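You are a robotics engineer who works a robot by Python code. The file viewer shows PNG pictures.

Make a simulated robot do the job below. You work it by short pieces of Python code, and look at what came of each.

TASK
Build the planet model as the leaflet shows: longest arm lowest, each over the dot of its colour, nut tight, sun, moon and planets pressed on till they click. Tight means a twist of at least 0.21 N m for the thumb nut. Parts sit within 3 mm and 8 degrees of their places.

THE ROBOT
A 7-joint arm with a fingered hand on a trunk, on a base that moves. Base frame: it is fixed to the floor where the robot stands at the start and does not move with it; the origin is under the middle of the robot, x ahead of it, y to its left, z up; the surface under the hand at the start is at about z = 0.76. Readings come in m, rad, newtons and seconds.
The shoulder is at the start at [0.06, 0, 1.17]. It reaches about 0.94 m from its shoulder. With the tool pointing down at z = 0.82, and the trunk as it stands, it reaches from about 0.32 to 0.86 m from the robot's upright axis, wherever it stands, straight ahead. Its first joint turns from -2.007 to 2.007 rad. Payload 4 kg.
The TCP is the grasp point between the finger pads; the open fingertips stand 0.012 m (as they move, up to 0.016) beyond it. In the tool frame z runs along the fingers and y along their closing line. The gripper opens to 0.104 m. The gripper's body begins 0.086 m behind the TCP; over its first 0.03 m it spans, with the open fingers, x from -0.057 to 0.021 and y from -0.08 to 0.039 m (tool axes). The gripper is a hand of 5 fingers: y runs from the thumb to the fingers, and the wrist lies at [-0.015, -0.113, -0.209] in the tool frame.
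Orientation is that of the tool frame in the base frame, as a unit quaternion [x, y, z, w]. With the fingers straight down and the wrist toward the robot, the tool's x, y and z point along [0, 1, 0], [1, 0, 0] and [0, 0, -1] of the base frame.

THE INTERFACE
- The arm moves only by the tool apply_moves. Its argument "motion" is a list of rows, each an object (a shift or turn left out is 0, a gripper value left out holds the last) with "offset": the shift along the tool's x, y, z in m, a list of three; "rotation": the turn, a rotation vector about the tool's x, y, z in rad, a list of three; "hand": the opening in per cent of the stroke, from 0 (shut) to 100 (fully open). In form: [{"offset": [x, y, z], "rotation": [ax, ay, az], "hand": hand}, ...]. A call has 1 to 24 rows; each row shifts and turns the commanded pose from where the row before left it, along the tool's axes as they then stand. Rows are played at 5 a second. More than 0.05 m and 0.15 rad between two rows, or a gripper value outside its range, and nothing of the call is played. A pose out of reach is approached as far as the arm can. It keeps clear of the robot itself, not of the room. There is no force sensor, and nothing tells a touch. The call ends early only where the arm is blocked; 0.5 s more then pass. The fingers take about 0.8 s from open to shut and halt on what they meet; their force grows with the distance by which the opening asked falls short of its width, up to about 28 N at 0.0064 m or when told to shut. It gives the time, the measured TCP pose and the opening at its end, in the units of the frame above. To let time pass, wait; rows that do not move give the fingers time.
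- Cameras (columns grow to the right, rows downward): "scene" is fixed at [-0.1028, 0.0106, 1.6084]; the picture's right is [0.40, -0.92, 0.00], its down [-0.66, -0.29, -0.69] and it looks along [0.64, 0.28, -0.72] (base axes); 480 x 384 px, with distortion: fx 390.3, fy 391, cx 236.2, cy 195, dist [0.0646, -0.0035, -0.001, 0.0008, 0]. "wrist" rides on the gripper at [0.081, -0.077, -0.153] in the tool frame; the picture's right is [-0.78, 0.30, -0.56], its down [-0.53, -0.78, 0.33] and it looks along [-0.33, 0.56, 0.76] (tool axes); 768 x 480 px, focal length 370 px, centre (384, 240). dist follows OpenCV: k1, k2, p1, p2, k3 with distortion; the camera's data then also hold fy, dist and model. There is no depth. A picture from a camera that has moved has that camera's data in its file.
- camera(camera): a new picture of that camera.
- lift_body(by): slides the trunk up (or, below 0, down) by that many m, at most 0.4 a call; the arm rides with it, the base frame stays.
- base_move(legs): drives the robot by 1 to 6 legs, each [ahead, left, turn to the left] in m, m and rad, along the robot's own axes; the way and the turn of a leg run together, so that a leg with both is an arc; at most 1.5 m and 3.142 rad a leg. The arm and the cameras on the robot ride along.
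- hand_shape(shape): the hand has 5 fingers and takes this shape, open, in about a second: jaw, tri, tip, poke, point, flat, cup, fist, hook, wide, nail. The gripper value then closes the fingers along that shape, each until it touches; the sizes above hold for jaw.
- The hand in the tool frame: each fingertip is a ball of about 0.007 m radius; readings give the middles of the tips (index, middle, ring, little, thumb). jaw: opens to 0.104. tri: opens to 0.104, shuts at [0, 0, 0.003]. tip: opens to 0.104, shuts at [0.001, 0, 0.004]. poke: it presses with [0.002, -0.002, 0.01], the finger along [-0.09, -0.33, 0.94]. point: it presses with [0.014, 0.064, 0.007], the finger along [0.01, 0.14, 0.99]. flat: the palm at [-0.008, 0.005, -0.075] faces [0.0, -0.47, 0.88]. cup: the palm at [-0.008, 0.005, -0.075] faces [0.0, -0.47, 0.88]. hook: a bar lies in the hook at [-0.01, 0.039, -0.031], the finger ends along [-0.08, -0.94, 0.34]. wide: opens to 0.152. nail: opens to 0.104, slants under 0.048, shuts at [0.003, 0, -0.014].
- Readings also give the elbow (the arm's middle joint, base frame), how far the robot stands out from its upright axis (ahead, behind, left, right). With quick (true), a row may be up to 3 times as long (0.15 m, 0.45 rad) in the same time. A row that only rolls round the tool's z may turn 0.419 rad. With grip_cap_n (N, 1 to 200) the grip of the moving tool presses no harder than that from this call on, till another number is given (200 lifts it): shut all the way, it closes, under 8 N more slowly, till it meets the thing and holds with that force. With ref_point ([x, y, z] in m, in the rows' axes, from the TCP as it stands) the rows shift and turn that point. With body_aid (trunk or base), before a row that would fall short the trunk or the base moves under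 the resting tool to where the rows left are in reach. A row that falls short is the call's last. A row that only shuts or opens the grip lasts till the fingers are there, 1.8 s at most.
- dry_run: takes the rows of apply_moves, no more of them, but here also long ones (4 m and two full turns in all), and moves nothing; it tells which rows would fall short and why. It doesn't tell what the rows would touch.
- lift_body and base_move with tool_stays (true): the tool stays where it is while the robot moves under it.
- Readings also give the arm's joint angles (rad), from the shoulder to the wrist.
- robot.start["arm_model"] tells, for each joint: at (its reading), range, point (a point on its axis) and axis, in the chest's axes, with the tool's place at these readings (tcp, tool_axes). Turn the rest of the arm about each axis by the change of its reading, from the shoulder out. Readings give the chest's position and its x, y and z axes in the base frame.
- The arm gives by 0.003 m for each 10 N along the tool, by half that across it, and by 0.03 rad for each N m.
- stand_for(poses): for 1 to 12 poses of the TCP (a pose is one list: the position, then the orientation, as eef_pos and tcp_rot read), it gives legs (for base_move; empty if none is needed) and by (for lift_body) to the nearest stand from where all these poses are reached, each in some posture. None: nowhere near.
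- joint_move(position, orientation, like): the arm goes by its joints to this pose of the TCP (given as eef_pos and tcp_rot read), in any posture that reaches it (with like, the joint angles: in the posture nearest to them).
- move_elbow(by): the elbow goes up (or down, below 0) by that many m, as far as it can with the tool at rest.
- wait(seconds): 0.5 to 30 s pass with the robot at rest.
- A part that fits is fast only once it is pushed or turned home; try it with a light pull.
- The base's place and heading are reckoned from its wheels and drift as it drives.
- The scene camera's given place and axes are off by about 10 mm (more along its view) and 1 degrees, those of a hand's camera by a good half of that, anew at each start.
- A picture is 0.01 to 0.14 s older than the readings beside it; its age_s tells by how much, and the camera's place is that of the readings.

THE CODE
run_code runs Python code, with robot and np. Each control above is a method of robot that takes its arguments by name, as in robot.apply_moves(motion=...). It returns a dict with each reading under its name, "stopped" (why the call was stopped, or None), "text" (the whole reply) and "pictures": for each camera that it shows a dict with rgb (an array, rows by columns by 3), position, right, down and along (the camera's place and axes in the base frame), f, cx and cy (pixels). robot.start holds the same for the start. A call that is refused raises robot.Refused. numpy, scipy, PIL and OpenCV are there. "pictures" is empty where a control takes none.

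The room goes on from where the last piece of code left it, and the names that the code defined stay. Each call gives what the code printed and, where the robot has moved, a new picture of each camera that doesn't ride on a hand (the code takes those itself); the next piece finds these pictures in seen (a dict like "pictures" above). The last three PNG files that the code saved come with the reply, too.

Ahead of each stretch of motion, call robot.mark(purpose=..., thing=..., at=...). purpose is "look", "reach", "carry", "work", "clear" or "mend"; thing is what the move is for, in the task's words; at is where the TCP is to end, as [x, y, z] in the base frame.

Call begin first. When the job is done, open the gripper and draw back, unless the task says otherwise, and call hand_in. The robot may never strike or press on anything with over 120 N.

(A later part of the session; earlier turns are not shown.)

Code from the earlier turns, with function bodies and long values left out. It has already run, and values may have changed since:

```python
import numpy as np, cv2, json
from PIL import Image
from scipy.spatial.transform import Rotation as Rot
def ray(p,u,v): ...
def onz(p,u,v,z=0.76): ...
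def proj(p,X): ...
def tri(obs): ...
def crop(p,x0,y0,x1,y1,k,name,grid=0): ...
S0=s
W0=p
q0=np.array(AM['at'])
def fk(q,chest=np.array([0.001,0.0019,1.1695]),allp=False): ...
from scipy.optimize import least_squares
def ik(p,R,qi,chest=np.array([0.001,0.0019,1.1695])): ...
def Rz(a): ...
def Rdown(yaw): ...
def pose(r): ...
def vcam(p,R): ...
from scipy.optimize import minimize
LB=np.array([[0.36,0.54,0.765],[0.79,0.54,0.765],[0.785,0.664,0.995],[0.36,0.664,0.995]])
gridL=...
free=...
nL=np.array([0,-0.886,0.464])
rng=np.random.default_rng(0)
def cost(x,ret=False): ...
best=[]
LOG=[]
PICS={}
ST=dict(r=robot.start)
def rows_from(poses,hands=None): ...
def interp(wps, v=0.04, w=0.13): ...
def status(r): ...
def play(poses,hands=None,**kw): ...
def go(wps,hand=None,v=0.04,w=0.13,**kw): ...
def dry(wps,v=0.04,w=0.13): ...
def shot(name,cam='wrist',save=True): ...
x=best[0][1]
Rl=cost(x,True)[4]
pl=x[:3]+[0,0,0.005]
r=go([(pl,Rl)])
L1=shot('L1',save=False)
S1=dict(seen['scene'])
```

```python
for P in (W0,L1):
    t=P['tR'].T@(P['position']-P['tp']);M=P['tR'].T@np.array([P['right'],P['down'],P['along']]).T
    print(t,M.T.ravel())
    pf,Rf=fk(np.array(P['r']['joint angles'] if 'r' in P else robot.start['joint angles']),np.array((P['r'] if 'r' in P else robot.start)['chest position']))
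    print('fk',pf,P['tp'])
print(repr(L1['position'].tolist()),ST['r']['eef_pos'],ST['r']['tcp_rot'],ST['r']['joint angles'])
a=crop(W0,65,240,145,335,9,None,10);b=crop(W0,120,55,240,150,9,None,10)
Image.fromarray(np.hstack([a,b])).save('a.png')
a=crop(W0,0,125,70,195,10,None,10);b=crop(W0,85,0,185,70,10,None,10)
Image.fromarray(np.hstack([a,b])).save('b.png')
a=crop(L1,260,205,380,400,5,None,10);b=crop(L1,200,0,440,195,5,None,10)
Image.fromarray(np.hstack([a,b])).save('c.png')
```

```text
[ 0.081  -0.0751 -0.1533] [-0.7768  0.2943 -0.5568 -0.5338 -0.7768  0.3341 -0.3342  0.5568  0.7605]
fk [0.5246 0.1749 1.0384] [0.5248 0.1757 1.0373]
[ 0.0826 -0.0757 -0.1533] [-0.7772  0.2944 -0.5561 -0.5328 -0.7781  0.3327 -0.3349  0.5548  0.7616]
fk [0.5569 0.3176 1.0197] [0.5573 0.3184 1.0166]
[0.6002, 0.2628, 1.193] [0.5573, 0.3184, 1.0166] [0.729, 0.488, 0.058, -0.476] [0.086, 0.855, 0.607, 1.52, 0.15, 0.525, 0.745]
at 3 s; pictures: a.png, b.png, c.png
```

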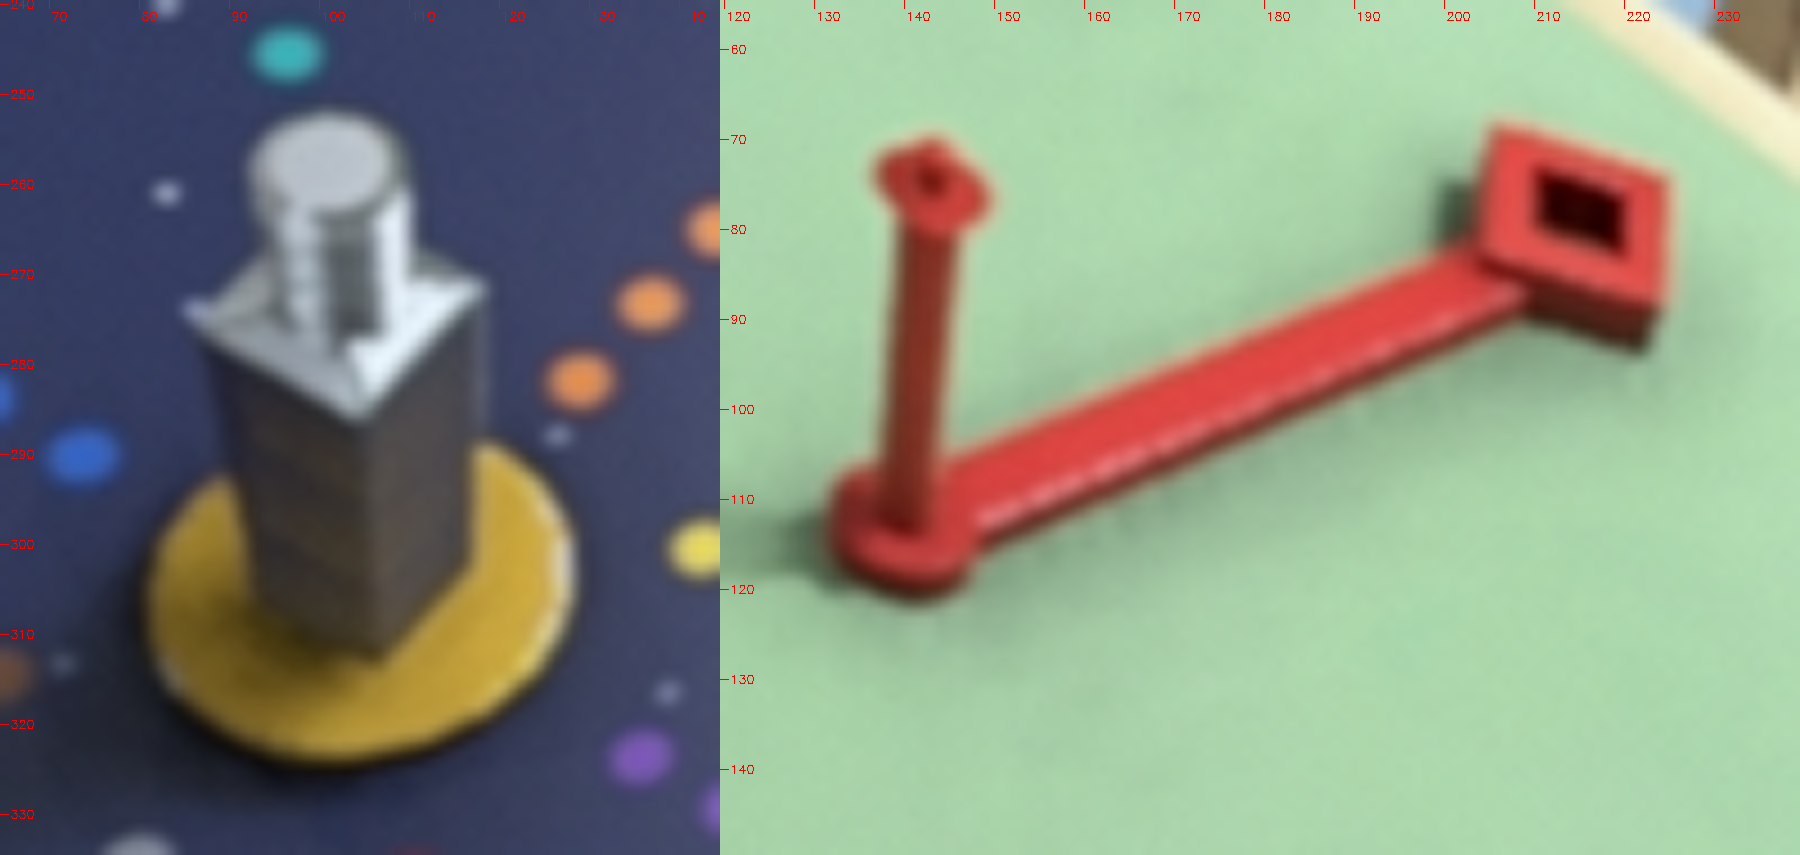

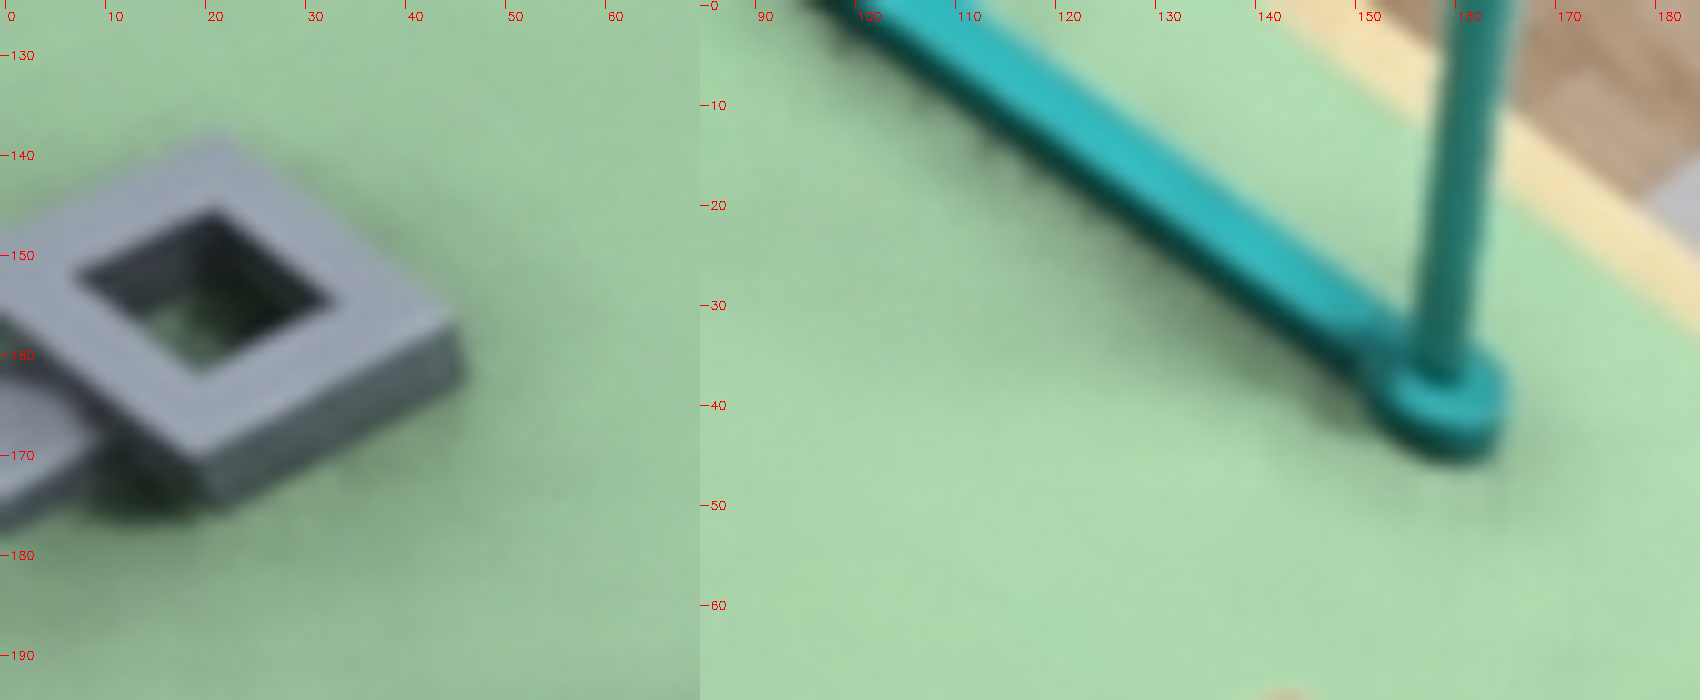

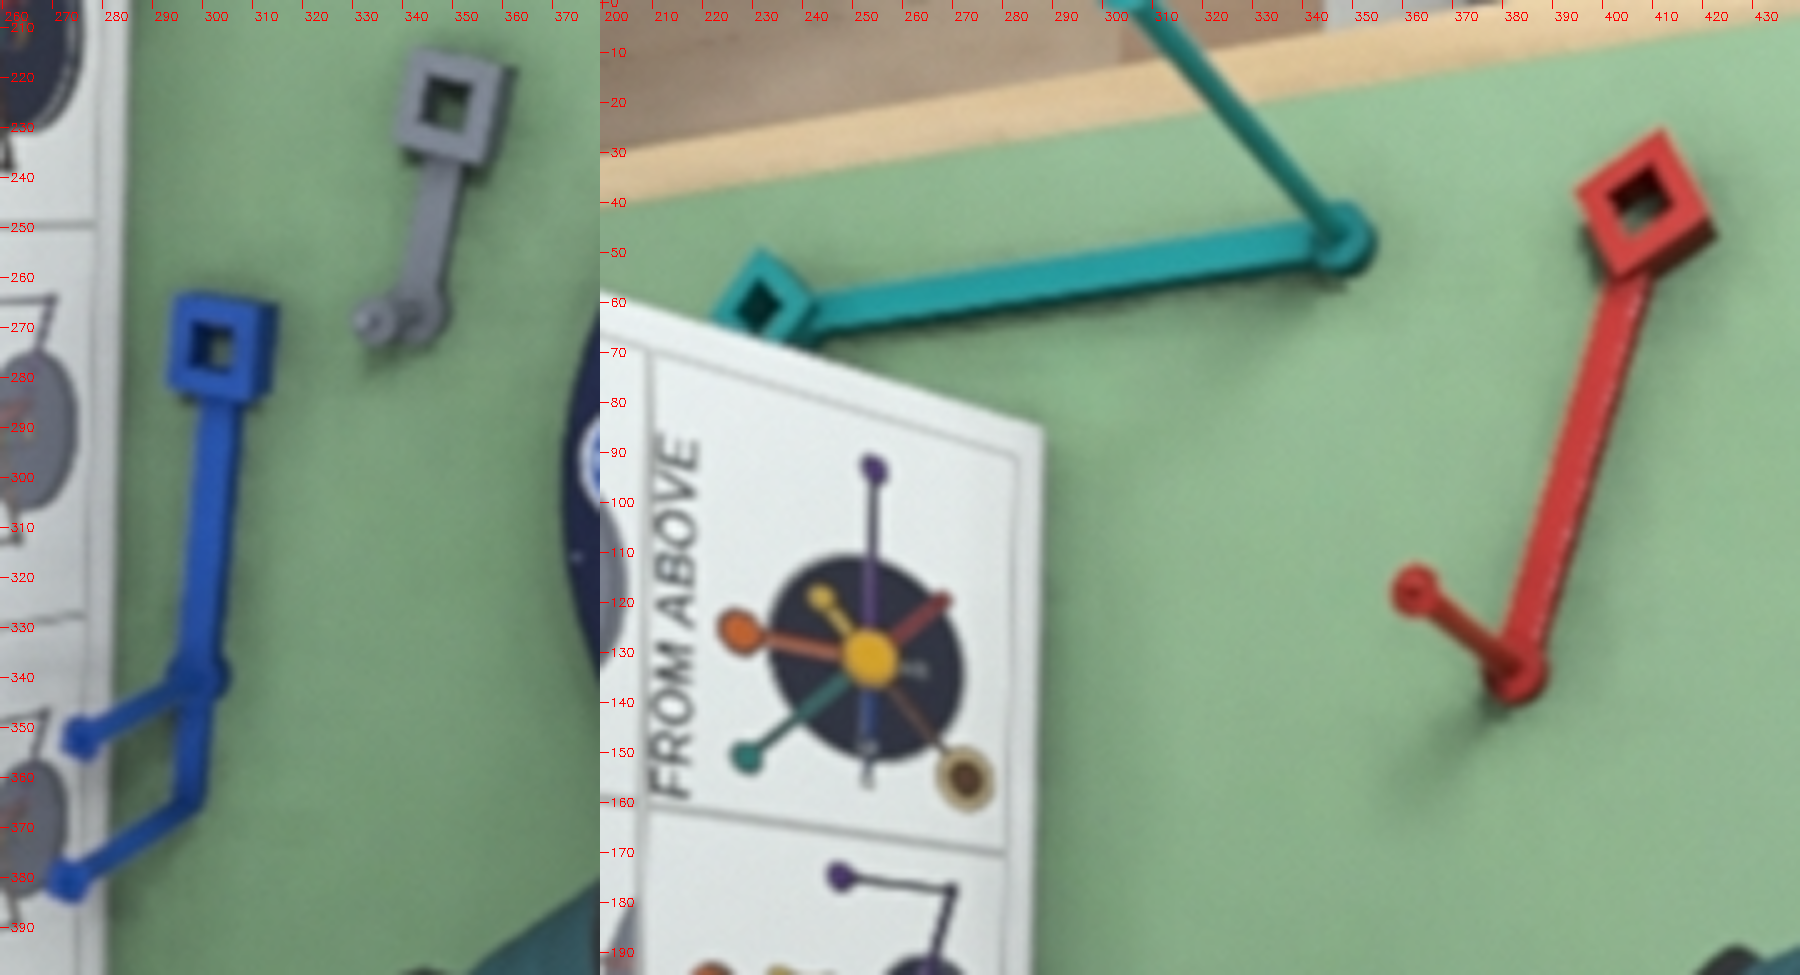

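```python
POST=np.array([0.53,0.305,0.775])
print(onz(S1,281,323),onz(S1,241.5,305.5,0.768),onz(S1,210,318),onz(S1,100,271))
ring8=POST+0.07*np.array([[np.cos(a),np.sin(a),0] for a in np.radians(np.arange(0,360,45))])
for p_,y in [((0.52,0.17,0.96),40),((0.49,0.12,0.94),75),((0.45,0.10,0.93),100)]:
    print(p_,y,proj(vcam(np.array(p_),Rdown(y)),ring8).round().tolist())
wp=[((0.52,0.17,0.96),Rdown(40)),((0.47,0.11,0.94),Rdown(90)),((0.32,0.02,0.87),Rdown(179)),((0.315,0.02,0.772),Rdown(179))]
dry(wp)
q=np.array(ST['r']['joint angles'])
for p_,R in wp:
    q,e=ik(np.array(p_),R,q);print(q.round(2),e)
```

```text
[0.3152 0.0805 0.76  ] [0.3149 0.1782 0.768 ] [0.2613 0.2343 0.76  ] [0.2654 0.5446 0.76  ]
(0.52, 0.17, 0.96) 40 [[289.0, 198.0], [254.0, 158.0], [196.0, 145.0], [145.0, 171.0], [137.0, 228.0], [185.0, 276.0], [250.0, 280.0], [290.0, 245.0]]
(0.49, 0.12, 0.94) 75 [[396.0, 208.0], [385.0, 168.0], [352.0, 138.0], [312.0, 132.0], [285.0, 160.0], [295.0, 208.0], [336.0, 242.0], [378.0, 239.0]]
(0.45, 0.1, 0.93) 100 [[470.0, 279.0], [470.0, 242.0], [450.0, 207.0], [418.0, 190.0], [390.0, 203.0], [385.0, 243.0], [409.0, 286.0], [446.0, 300.0]]
every row is in reach
fingertips at the last pose, as now bent (base frame): [[0.257, 0.014, 0.77], [0.256, 0.031, 0.769], [0.257, 0.048, 0.773], [0.259, 0.063, 0.792], [0.374, 0.018, 0.77]]
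[ 0.26  0.69  0.59  1.95 -0.59  0.04 -0.  ] 2.4733513467872254e-05
[ 0.82  1.16  1.16  1.83 -0.56  0.7  -1.17] 4.3391898684072456e-05
[ 0.75  1.27  1.05  1.97 -0.88  1.34 -2.26] 2.3746688022332056e-05
[ 0.68  1.47  0.87  1.87 -1.04  1.21 -2.26] 5.381949634905286e-06
at 3 s; pictures: scene
```

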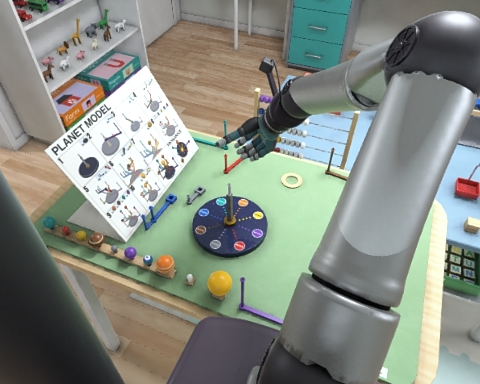

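```python
robot.mark(purpose='reach',thing='purple arm',at=[0.315,0.02,0.772])
r=robot.hand_shape(shape='tri');ST['r']=r;print(r['text'])
r=go([((0.52,0.17,0.96),Rdown(35))],hand=30)
print(r['fingertips'])
A1=shot('A1');SA=shot('SA','scene',save=False)
r=go([((0.49,0.12,0.94),Rdown(75))])
A2=shot('A2');SB=shot('SB','scene',save=False)
crop(SB,130,110,450,384,4,'b.png',20)
```

```text
time: 4.0
eef_pos: [0.5574, 0.3184, 1.0168]
tcp_rot: [0.729, 0.488, 0.058, -0.476]
gripper_width: 0.1022
shape: tri
fingertips: [[0.0083, 0.0581, 0.0031], [-0.0086, 0.059, 0.004], [-0.0251, -0.0064, -0.0496], [-0.0364, -0.0087, -0.0564], [0.0002, -0.0594, 0.0016]]
joint angles: [0.086, 0.853, 0.607, 1.52, 0.15, 0.525, 0.747]
elbow: [0.3238, -0.0198, 1.4022]
trunk travel left (down, up): [-0.75, 0.24]
robot x, y, heading: [0.002, 0.0008, -0.002]
stands out: [0.632, 0.276, 0.337, 0.276]
chest position: [0.0013, 0.0013, 1.1709]
chest axes: [[1.0, 0.0, -0.0018], [0.0, 1.0, -0.001], [0.0018, 0.001, 1.0]]
t 6.8 pos [0.5198 0.1684 0.9594] err mm [-0.2 -1.6 -0.6] rot err deg [0.15 0.05 0.08] w 0.0312 stop None q [ 0.14  0.63  0.46  1.98 -0.47 -0.02  0.01]
[[0.0082, 0.022, 0.0043], [-0.0093, 0.0226, 0.0041], [-0.0251, -0.0069, -0.0551], [-0.036, -0.0082, -0.0614], [-0.0005, -0.0237, 0.0033]]
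t 9.6 pos [0.4896 0.1187 0.9404] err mm [-0.4 -1.3  0.4] rot err deg [-0.   -0.    0.18] w 0.0312 stop None q [ 0.83  1.16  1.18  1.88 -0.77  0.55 -0.77]
at 10 s; pictures: scene, A1.png, A2.png, b.png
```

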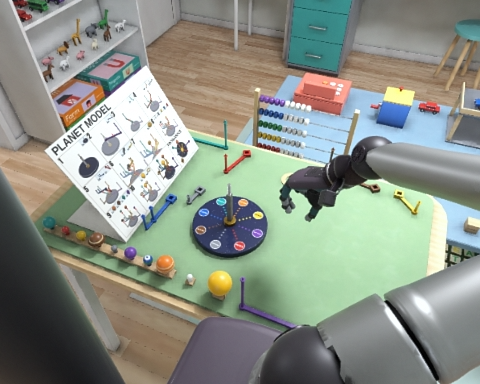

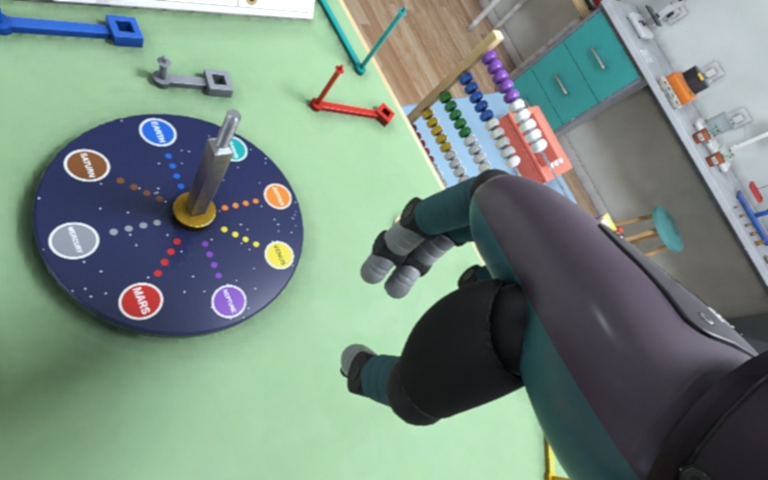

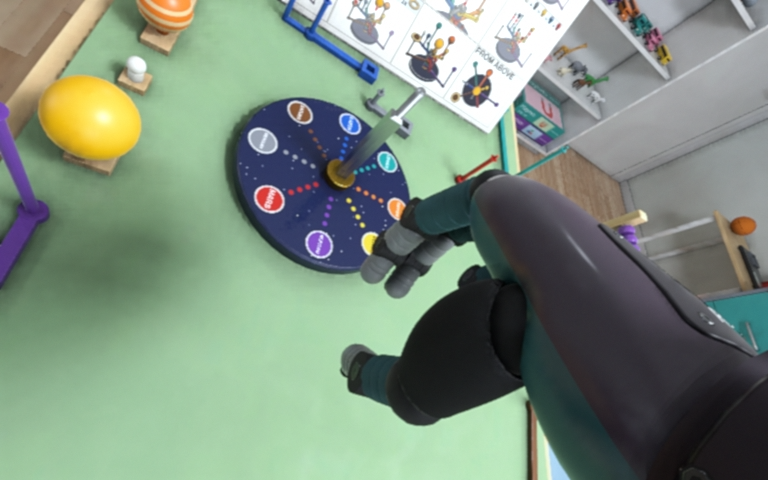

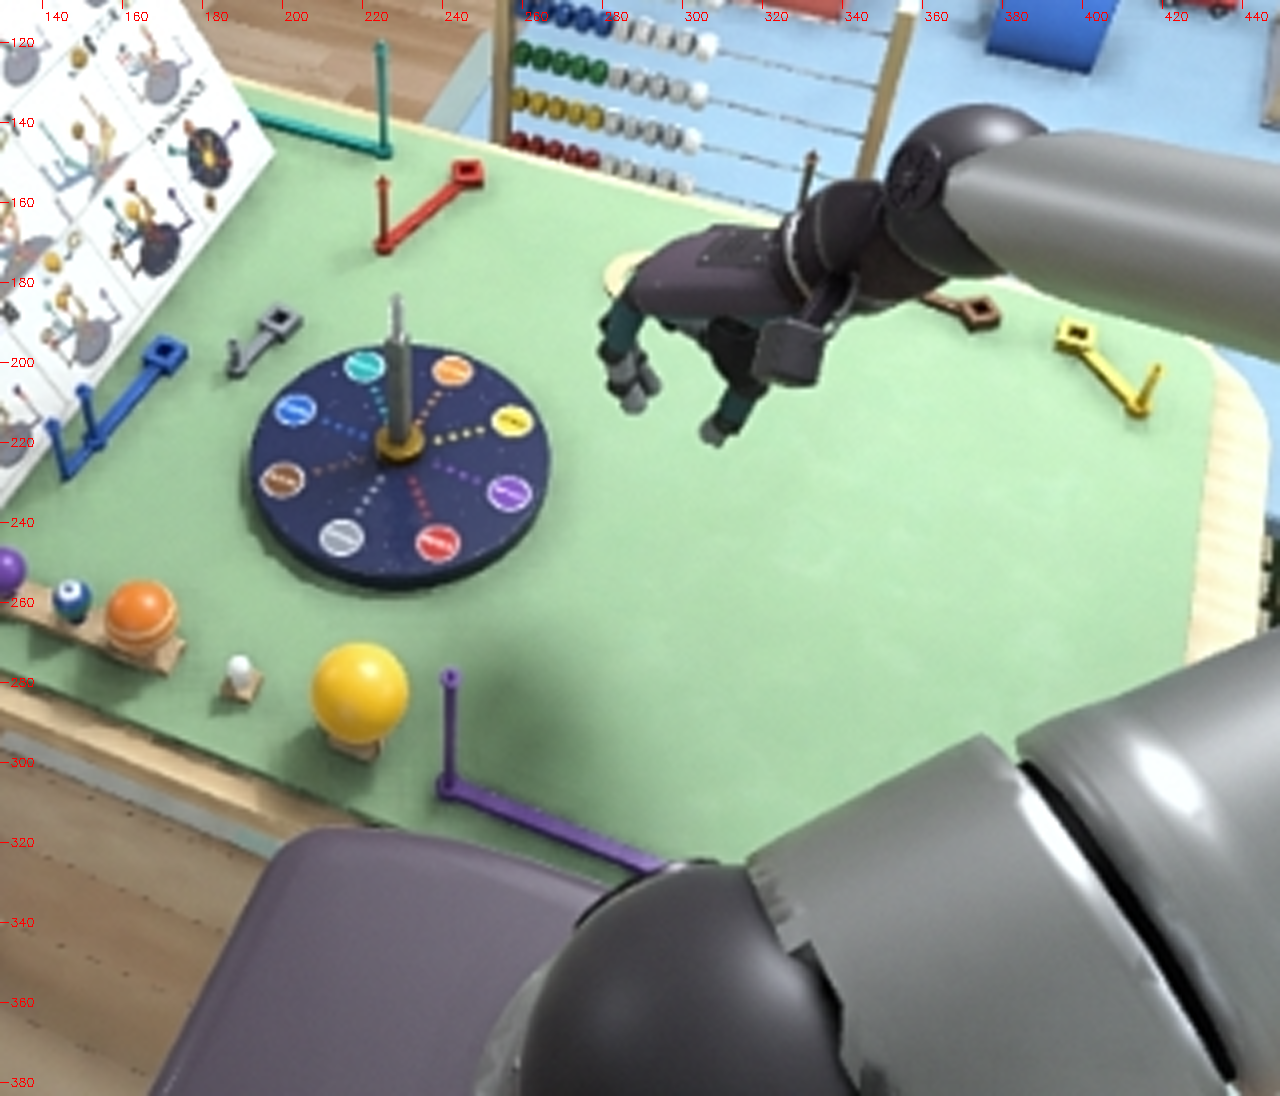

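```python
ST['p']=ST['p']+np.array([-0.0004,-0.0014,0])
def rect(p,cx,cy,z,half,res=0.00025,ang=0):
    n=int(2*half/res);g=(np.arange(n)-(n-1)/2)*res
    # picture up = +x, picture left = +y
    A,B=np.meshgrid(-g,-g,indexing='ij')
    X=np.stack([A,B,np.zeros_like(A)],-1).reshape(-1,3)@Rz(ang).T+[cx,cy,z]
    uv=proj(p,X).reshape(n,n,2).astype(np.float32)
    return cv2.remap(p['rgb'],uv[...,0],uv[...,1],cv2.INTER_CUBIC),X.reshape(n,n,3)
print(tri([(W0,119,401),(A1,140,301),(A2,269,199)]))
print(tri([(W0,92,221),(L1,412,250),(A2,387,161)]))
print(tri([(W0,9,254),(L1,387,297),(A1,157,132),(A2,350,123)]))
ims=[rect(P,0.53,0.305,0.775,0.11)[0] for P in (W0,L1,A1,A2)]
Image.fromarray(np.vstack([np.hstack(ims[:2]),np.hstack(ims[2:])])).save('a.png')
```

```text
(array([0.4524, 0.2519, 0.774 ]), [array([ 1.8, -0.2]), array([ 1.8, -2.4]), array([-2.4, -0.7])])
(array([0.5763, 0.3627, 0.7794]), [array([ 0.4, -0.3]), array([ 2. , -1.7]), array([-1.3, -2.4])])
(array([0.5193, 0.3899, 0.7787]), [array([-0.9,  0.3]), array([ 2.8, -1.7]), array([ 0.6, -2.4]), array([-1.7, -1.8])])
at 10 s; pictures: a.png
```

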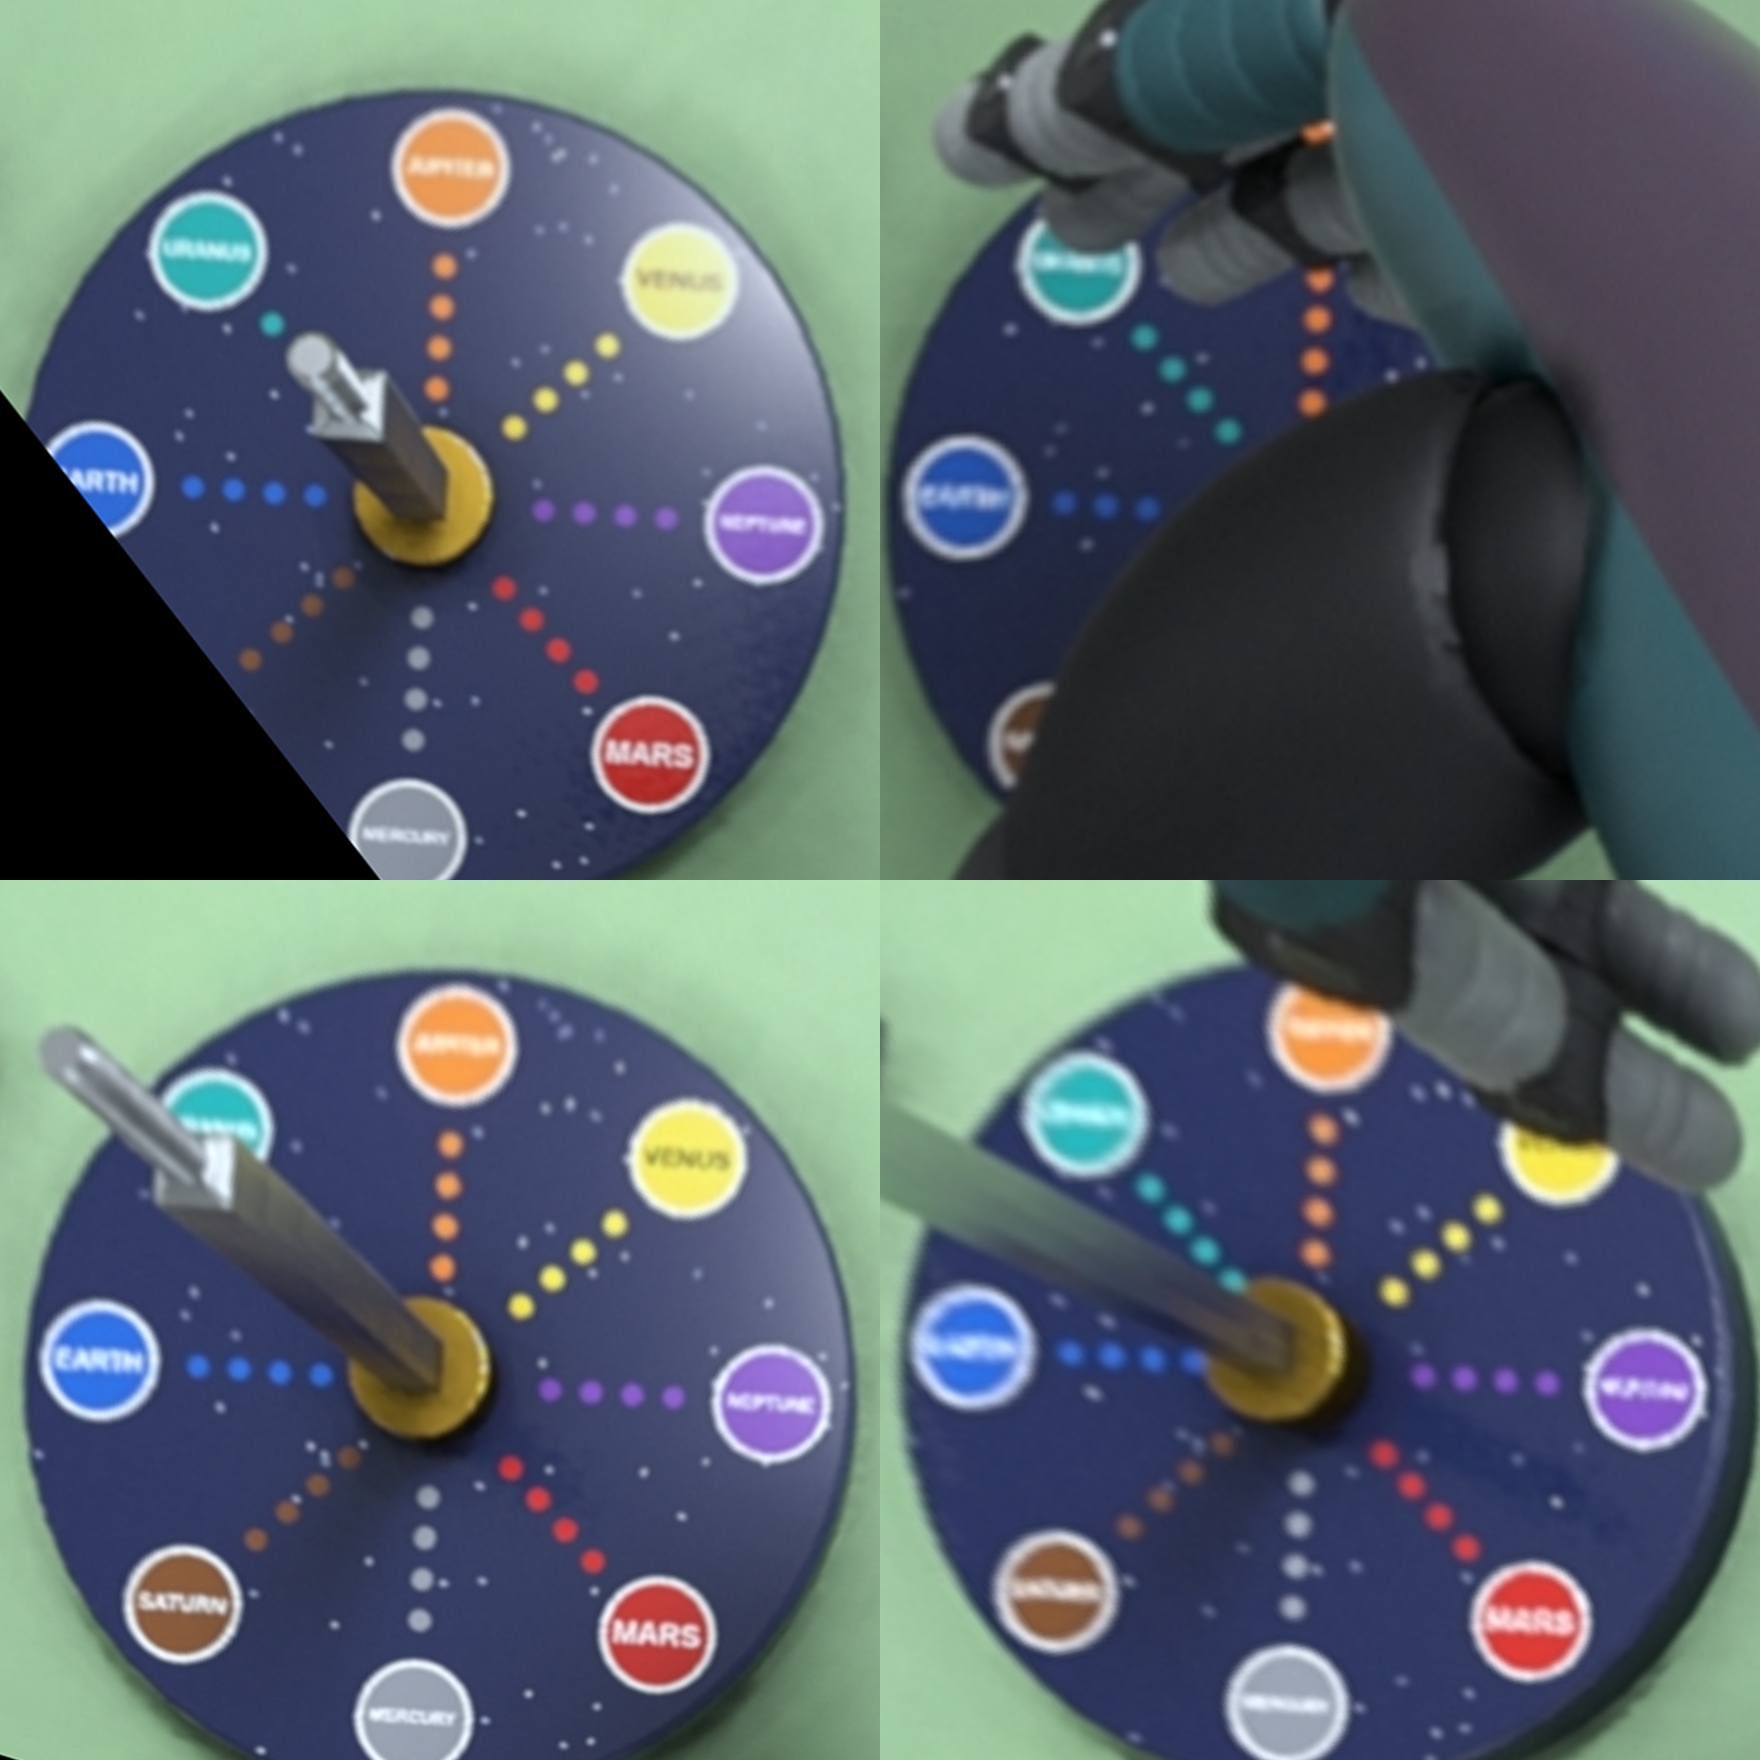

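```python
from scipy.ndimage import map_coordinates
RAD=np.array([0.0285,0.0387,0.0489,0.0591,0.0835]);BIGR=0.0146
def bpts(B,rad=None):
    rad=RAD if rad is None else rad
    a=np.radians(B[3]+np.arange(8)*45)
    return np.array([[B[0]+r*np.cos(t),B[1]+r*np.sin(t),B[2]] for t in a for r in rad])
def samp(p,X):
    uv=proj(p,X.reshape(-1,3)).astype(np.float32).reshape(-1,1,2)
    im=p['rgb'].astype(np.float32)
    o=np.stack([map_coordinates(im[...,c],[uv[:,0,1],uv[:,0,0]],order=1,cval=np.nan) for c in range(3)],-1)
    return o.reshape(X.shape[:-1]+(3,))
gg=np.arange(-20,21)*0.00025;GA,GB=np.meshgrid(gg,gg,indexing='ij');GR=np.hypot(GA,GB)
def dotfit(p,c):
    c=c.copy();c0=c.copy()
    for it in range(6):
        I=samp(p,np.stack([GA+c[0],GB+c[1],np.full_like(GA,c[2])],-1))
        if np.isnan(I).any(): return None
        ring=I[(GR>0.0041)&(GR<0.005)];bg=np.median(ring,0);fg=np.median(I[GR<0.0015],0);d=fg-bg
        if np.linalg.norm(d)<25: return None
        al=np.clip(((I-bg)@d)/(d@d),0,1);w=np.clip(al-0.25,0,0.5)*(GR<0.0042)
        c[0]+=(w*GA).sum()/w.sum();c[1]+=(w*GB).sum()/w.sum()
    model=np.clip((0.0028-GR)/0.0018+.5,0,1)
    res=np.sqrt(np.mean((np.linalg.norm(I-bg-model[...,None]*d,axis=-1)[GR<0.0046])**2))/np.linalg.norm(d)
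    if res>0.2 or np.linalg.norm(c-c0)>0.003 or bg.mean()>150 or bg[2]<bg[0]+3: return None
    return c
def bigfit(p,c):
    c=c.copy();th=np.arange(64)*np.pi/32;rr=np.arange(0.0115,0.0180,0.0001)
    for it in range(3):
        X=np.stack([c[0]+np.outer(np.cos(th),rr),c[1]+np.outer(np.sin(th),rr),np.full((64,len(rr)),c[2])],-1)
        I=samp(p,X).mean(-1);g=-np.gradient(cv2.GaussianBlur(np.nan_to_num(I),(9,1),2),axis=1)
        k=g.argmax(1);ok=(g.max(1)>3)&(k>2)&(k<len(rr)-3)&~np.isnan(I).any(1)
        if ok.sum()<36: return None
        kk=k[ok];i=np.where(ok)[0];a,b,cc=g[i,kk-1],g[i,kk],g[i,kk+1];e=rr[kk]+0.0001*0.5*(a-cc)/(a-2*b+cc-1e-9)
        A=np.stack([np.cos(th[ok]),np.sin(th[ok]),np.ones(ok.sum())],1)
        s=least_squares(lambda x:(A@x-e)*1e3,[0,0,BIGR],loss='cauchy',f_scale=0.15,x_scale=1e-3);inl=np.abs(s.fun)<0.35
        c[:2]+=s.x[:2]
    if inl.sum()<40 or abs(s.x[2]-BIGR)>0.0008: return None
    return c
def basefeat(p,B):
    out={}
    for i,c in enumerate(bpts(B)):
        f=bigfit(p,c) if i%5==4 else dotfit(p,c)
        if f is not None: out[i]=proj(p,f)
    return out
def rc(u,v): return (0.53+(439.5-v)*0.00025,0.305+(439.5-u)*0.00025,0.775,-3.7)
FE={}
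for n,(u,v) in dict(w0=(429,503),L1=(1301-880,518),A1=(436,1383-880),A2=(1307-880,1370-880)).items():
    FE[n]=basefeat(PICS[n],rc(u,v));print(n,len(FE[n]),sorted(FE[n]))
def corr(p,m,d=None):
    M=np.array([p['right'],p['down'],p['along']]).T;u_,_,vt=np.linalg.svd(M);M=u_@vt
    pos=p['position']+M@m[:3];M=M@Rot.from_rotvec(m[3:6]).as_matrix()
    if d is not None: pos=pos+d[:3];M=Rot.from_rotvec(d[3:]).as_matrix()@M
    q=dict(p);q.update(position=pos,right=M[:,0],down=M[:,1],along=M[:,2]);
    if len(m)>6: q['f']=p['f']*(1+m[6])
    return q
def BA(names,sp=0.0005,sr=0.001,pr=True,fs=1e-5):
    def f(x):
        m=x[:7];B=x[7:11];rad=x[11:16];P3=bpts(B,rad);o=[m[:3]/0.005,m[3:6]/0.01,m[6:]/fs]
        for k,n in enumerate(names):
            d=x[16+6*k:22+6*k];c=corr(PICS[n],m,d);ids=list(FE[n])
            o+=[(proj(c,P3[ids])-np.array([FE[n][i] for i in ids])).ravel()/0.15,d[:3]/sp,d[3:]/sr]
        return np.concatenate(o)
    x0=np.r_[np.zeros(7),0.515,0.307,0.775,-3.7,RAD,np.zeros(6*len(names))]
    s=least_squares(f,x0,loss='soft_l1',f_scale=2,x_scale='jac');sd=np.sqrt(np.diag(np.linalg.inv(s.jac.T@s.jac)))
    if pr:
        print('cost',s.cost,len(s.fun));print('mount',s.x[:7],sd[:7]);print('base',s.x[7:11],sd[7:11]);print('rad',s.x[11:16],sd[15])
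        for k,n in enumerate(names): print(n,(s.x[16+6*k:22+6*k]*1e3).round(2))
    return s.x
xb=BA(['w0','L1','A1','A2'])
xb2=BA(['w0','L1','A1','A2'],fs=0.02)
```

```text
w0 33 [0, 1, 2, 3, 4, 8, 9, 10, 11, 12, 13, 15, 16, 18, 20, 21, 22, 23, 24, 25, 26, 27, 28, 29, 30, 31, 32, 33, 34, 35, 36, 37, 38]
L1 13 [0, 1, 2, 3, 5, 6, 7, 8, 9, 11, 12, 13, 14]
A1 33 [0, 1, 2, 3, 4, 10, 11, 12, 13, 14, 16, 18, 19, 20, 21, 22, 23, 24, 25, 26, 27, 28, 29, 30, 31, 32, 33, 34, 35, 36, 37, 38, 39]
A2 34 [0, 1, 2, 3, 6, 7, 8, 11, 12, 13, 14, 16, 17, 18, 19, 20, 21, 22, 23, 24, 25, 26, 27, 28, 29, 30, 31, 32, 33, 34, 35, 36, 37, 38]
cost 44.82080570018448 257
mount [ 0.005  -0.0024  0.0026  0.0022  0.0001  0.0029 -0.    ] [0.001  0.0008 0.0011 0.0016 0.0015 0.0023 0.    ]
base [ 0.5176  0.3033  0.7892 -3.7682] [0.0006 0.0012 0.0023 0.1547]
rad [0.0278 0.0377 0.0476 0.0576 0.0813] 0.0005001681754685578
w0 [-0.37 -0.17 -0.25 -0.13  0.61  0.38]
L1 [ 0.14  0.1  -0.08  0.12 -0.14  0.27]
A1 [ 0.35  0.15  0.35  0.35 -0.18 -0.08]
A2 [-0.13 -0.09 -0.02  0.38 -0.06 -0.63]
cost 44.814702559456144 257
mount [ 0.005  -0.0024  0.0027  0.0022  0.0001  0.0029 -0.0002] [0.001  0.0008 0.0013 0.0017 0.0015 0.0023 0.0018]
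base [ 0.5176  0.3033  0.7893 -3.7665] [0.0006 0.0013 0.0024 0.1554]
rad [0.0278 0.0377 0.0476 0.0576 0.0813] 0.0005153765028311358
w0 [-0.36 -0.16 -0.24 -0.13  0.61  0.39]
L1 [ 0.14  0.1  -0.08  0.12 -0.14  0.26]
A1 [ 0.34  0.15  0.36  0.34 -0.18 -0.08]
A2 [-0.13 -0.09 -0.02  0.39 -0.05 -0.64]
at 10 s; pictures: none, as the robot has not moved
```

```python
MNT=xb[:7];BASE=xb[7:11];RAD=xb[11:16];BIGR=0.0142
CAMS={n:corr(PICS[n],MNT,xb[16+6*k:22+6*k]) for k,n in enumerate(['w0','L1','A1','A2'])}
def overlay(p,box,k,name,lines=[],pts=[],grid=10):
    x0,y0,x1,y1=box;c=crop(p,x0,y0,x1,y1,k,None,grid)
    T=lambda X:((np.atleast_2d(proj(p,np.array(X)))-[x0,y0]+.5)*k-.5)
    for L in lines:
        col=(255,255,0)
        if isinstance(L,tuple): L,col=L
        cv2.polylines(c,[(T(L)*16).astype(np.int32)],False,col,1,cv2.LINE_AA,4)
    for X in pts:
        u=T(X)[0];cv2.drawMarker(c,(int(round(u[0])),int(round(u[1]))),(255,0,255),0,10,1)
    if name: Image.fromarray(c).save(name)
    return c
def sph(p,c,r):
    c=np.array(c);d=c-p['position'];D=np.linalg.norm(d);d/=D;a=np.cross(d,[0.3,0.5,0.8]);a/=np.linalg.norm(a);b=np.cross(d,a)
    t=np.linspace(0,2*np.pi,40)[:,None];return c+r/np.sqrt(1-(r/D)**2)*(np.cos(t)*a+np.sin(t)*b)
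def circ(c,r,n=40):
    t=np.linspace(0,2*np.pi,n);return np.array(c)+r*np.stack([np.cos(t),np.sin(t),0*t],1)
for n in ['w0','L1','A1','A2']:
    P=PICS[n];print(P['tR'].T@(P['position']-P['tp']))
P=CAMS['A1'];tips=[P['tp']+P['tR']@np.array(t) for t in np.array(P['r']['fingertips'])[[0,1,4]]]
a=overlay(P,(325,230,435,400),6,None,[sph(P,t,0.007) for t in tips]+[(sph(PICS['A1'],t,0.007),(255,0,0)) for t in []])
b=crop(A1,160,100,260,240,7,None,10);c=crop(A2,320,75,435,195,7,None,10)
def hs(*ims):
    H=max(i.shape[0] for i in ims);return np.hstack([np.pad(i,((0,H-i.shape[0]),(0,4),(0,0))) for i in ims])
def sv(im,name='a.png'): Image.fromarray(im).save(name)
sv(hs(a,b,c))
sv(hs(crop(A1,300,55,405,135,9,None,10),crop(A1,140,50,245,105,9,None,10)),'b.png')
sv(hs(crop(A2,0,0,220,300,4,None,20),crop(A1,0,0,160,60,6,None,10)),'c.png')
```

```text
[ 0.081  -0.0751 -0.1533]
[ 0.0826 -0.0757 -0.1533]
[ 0.0814 -0.0762 -0.154 ]
[ 0.08   -0.0759 -0.1543]
at 10 s; pictures: b.png, c.png
```

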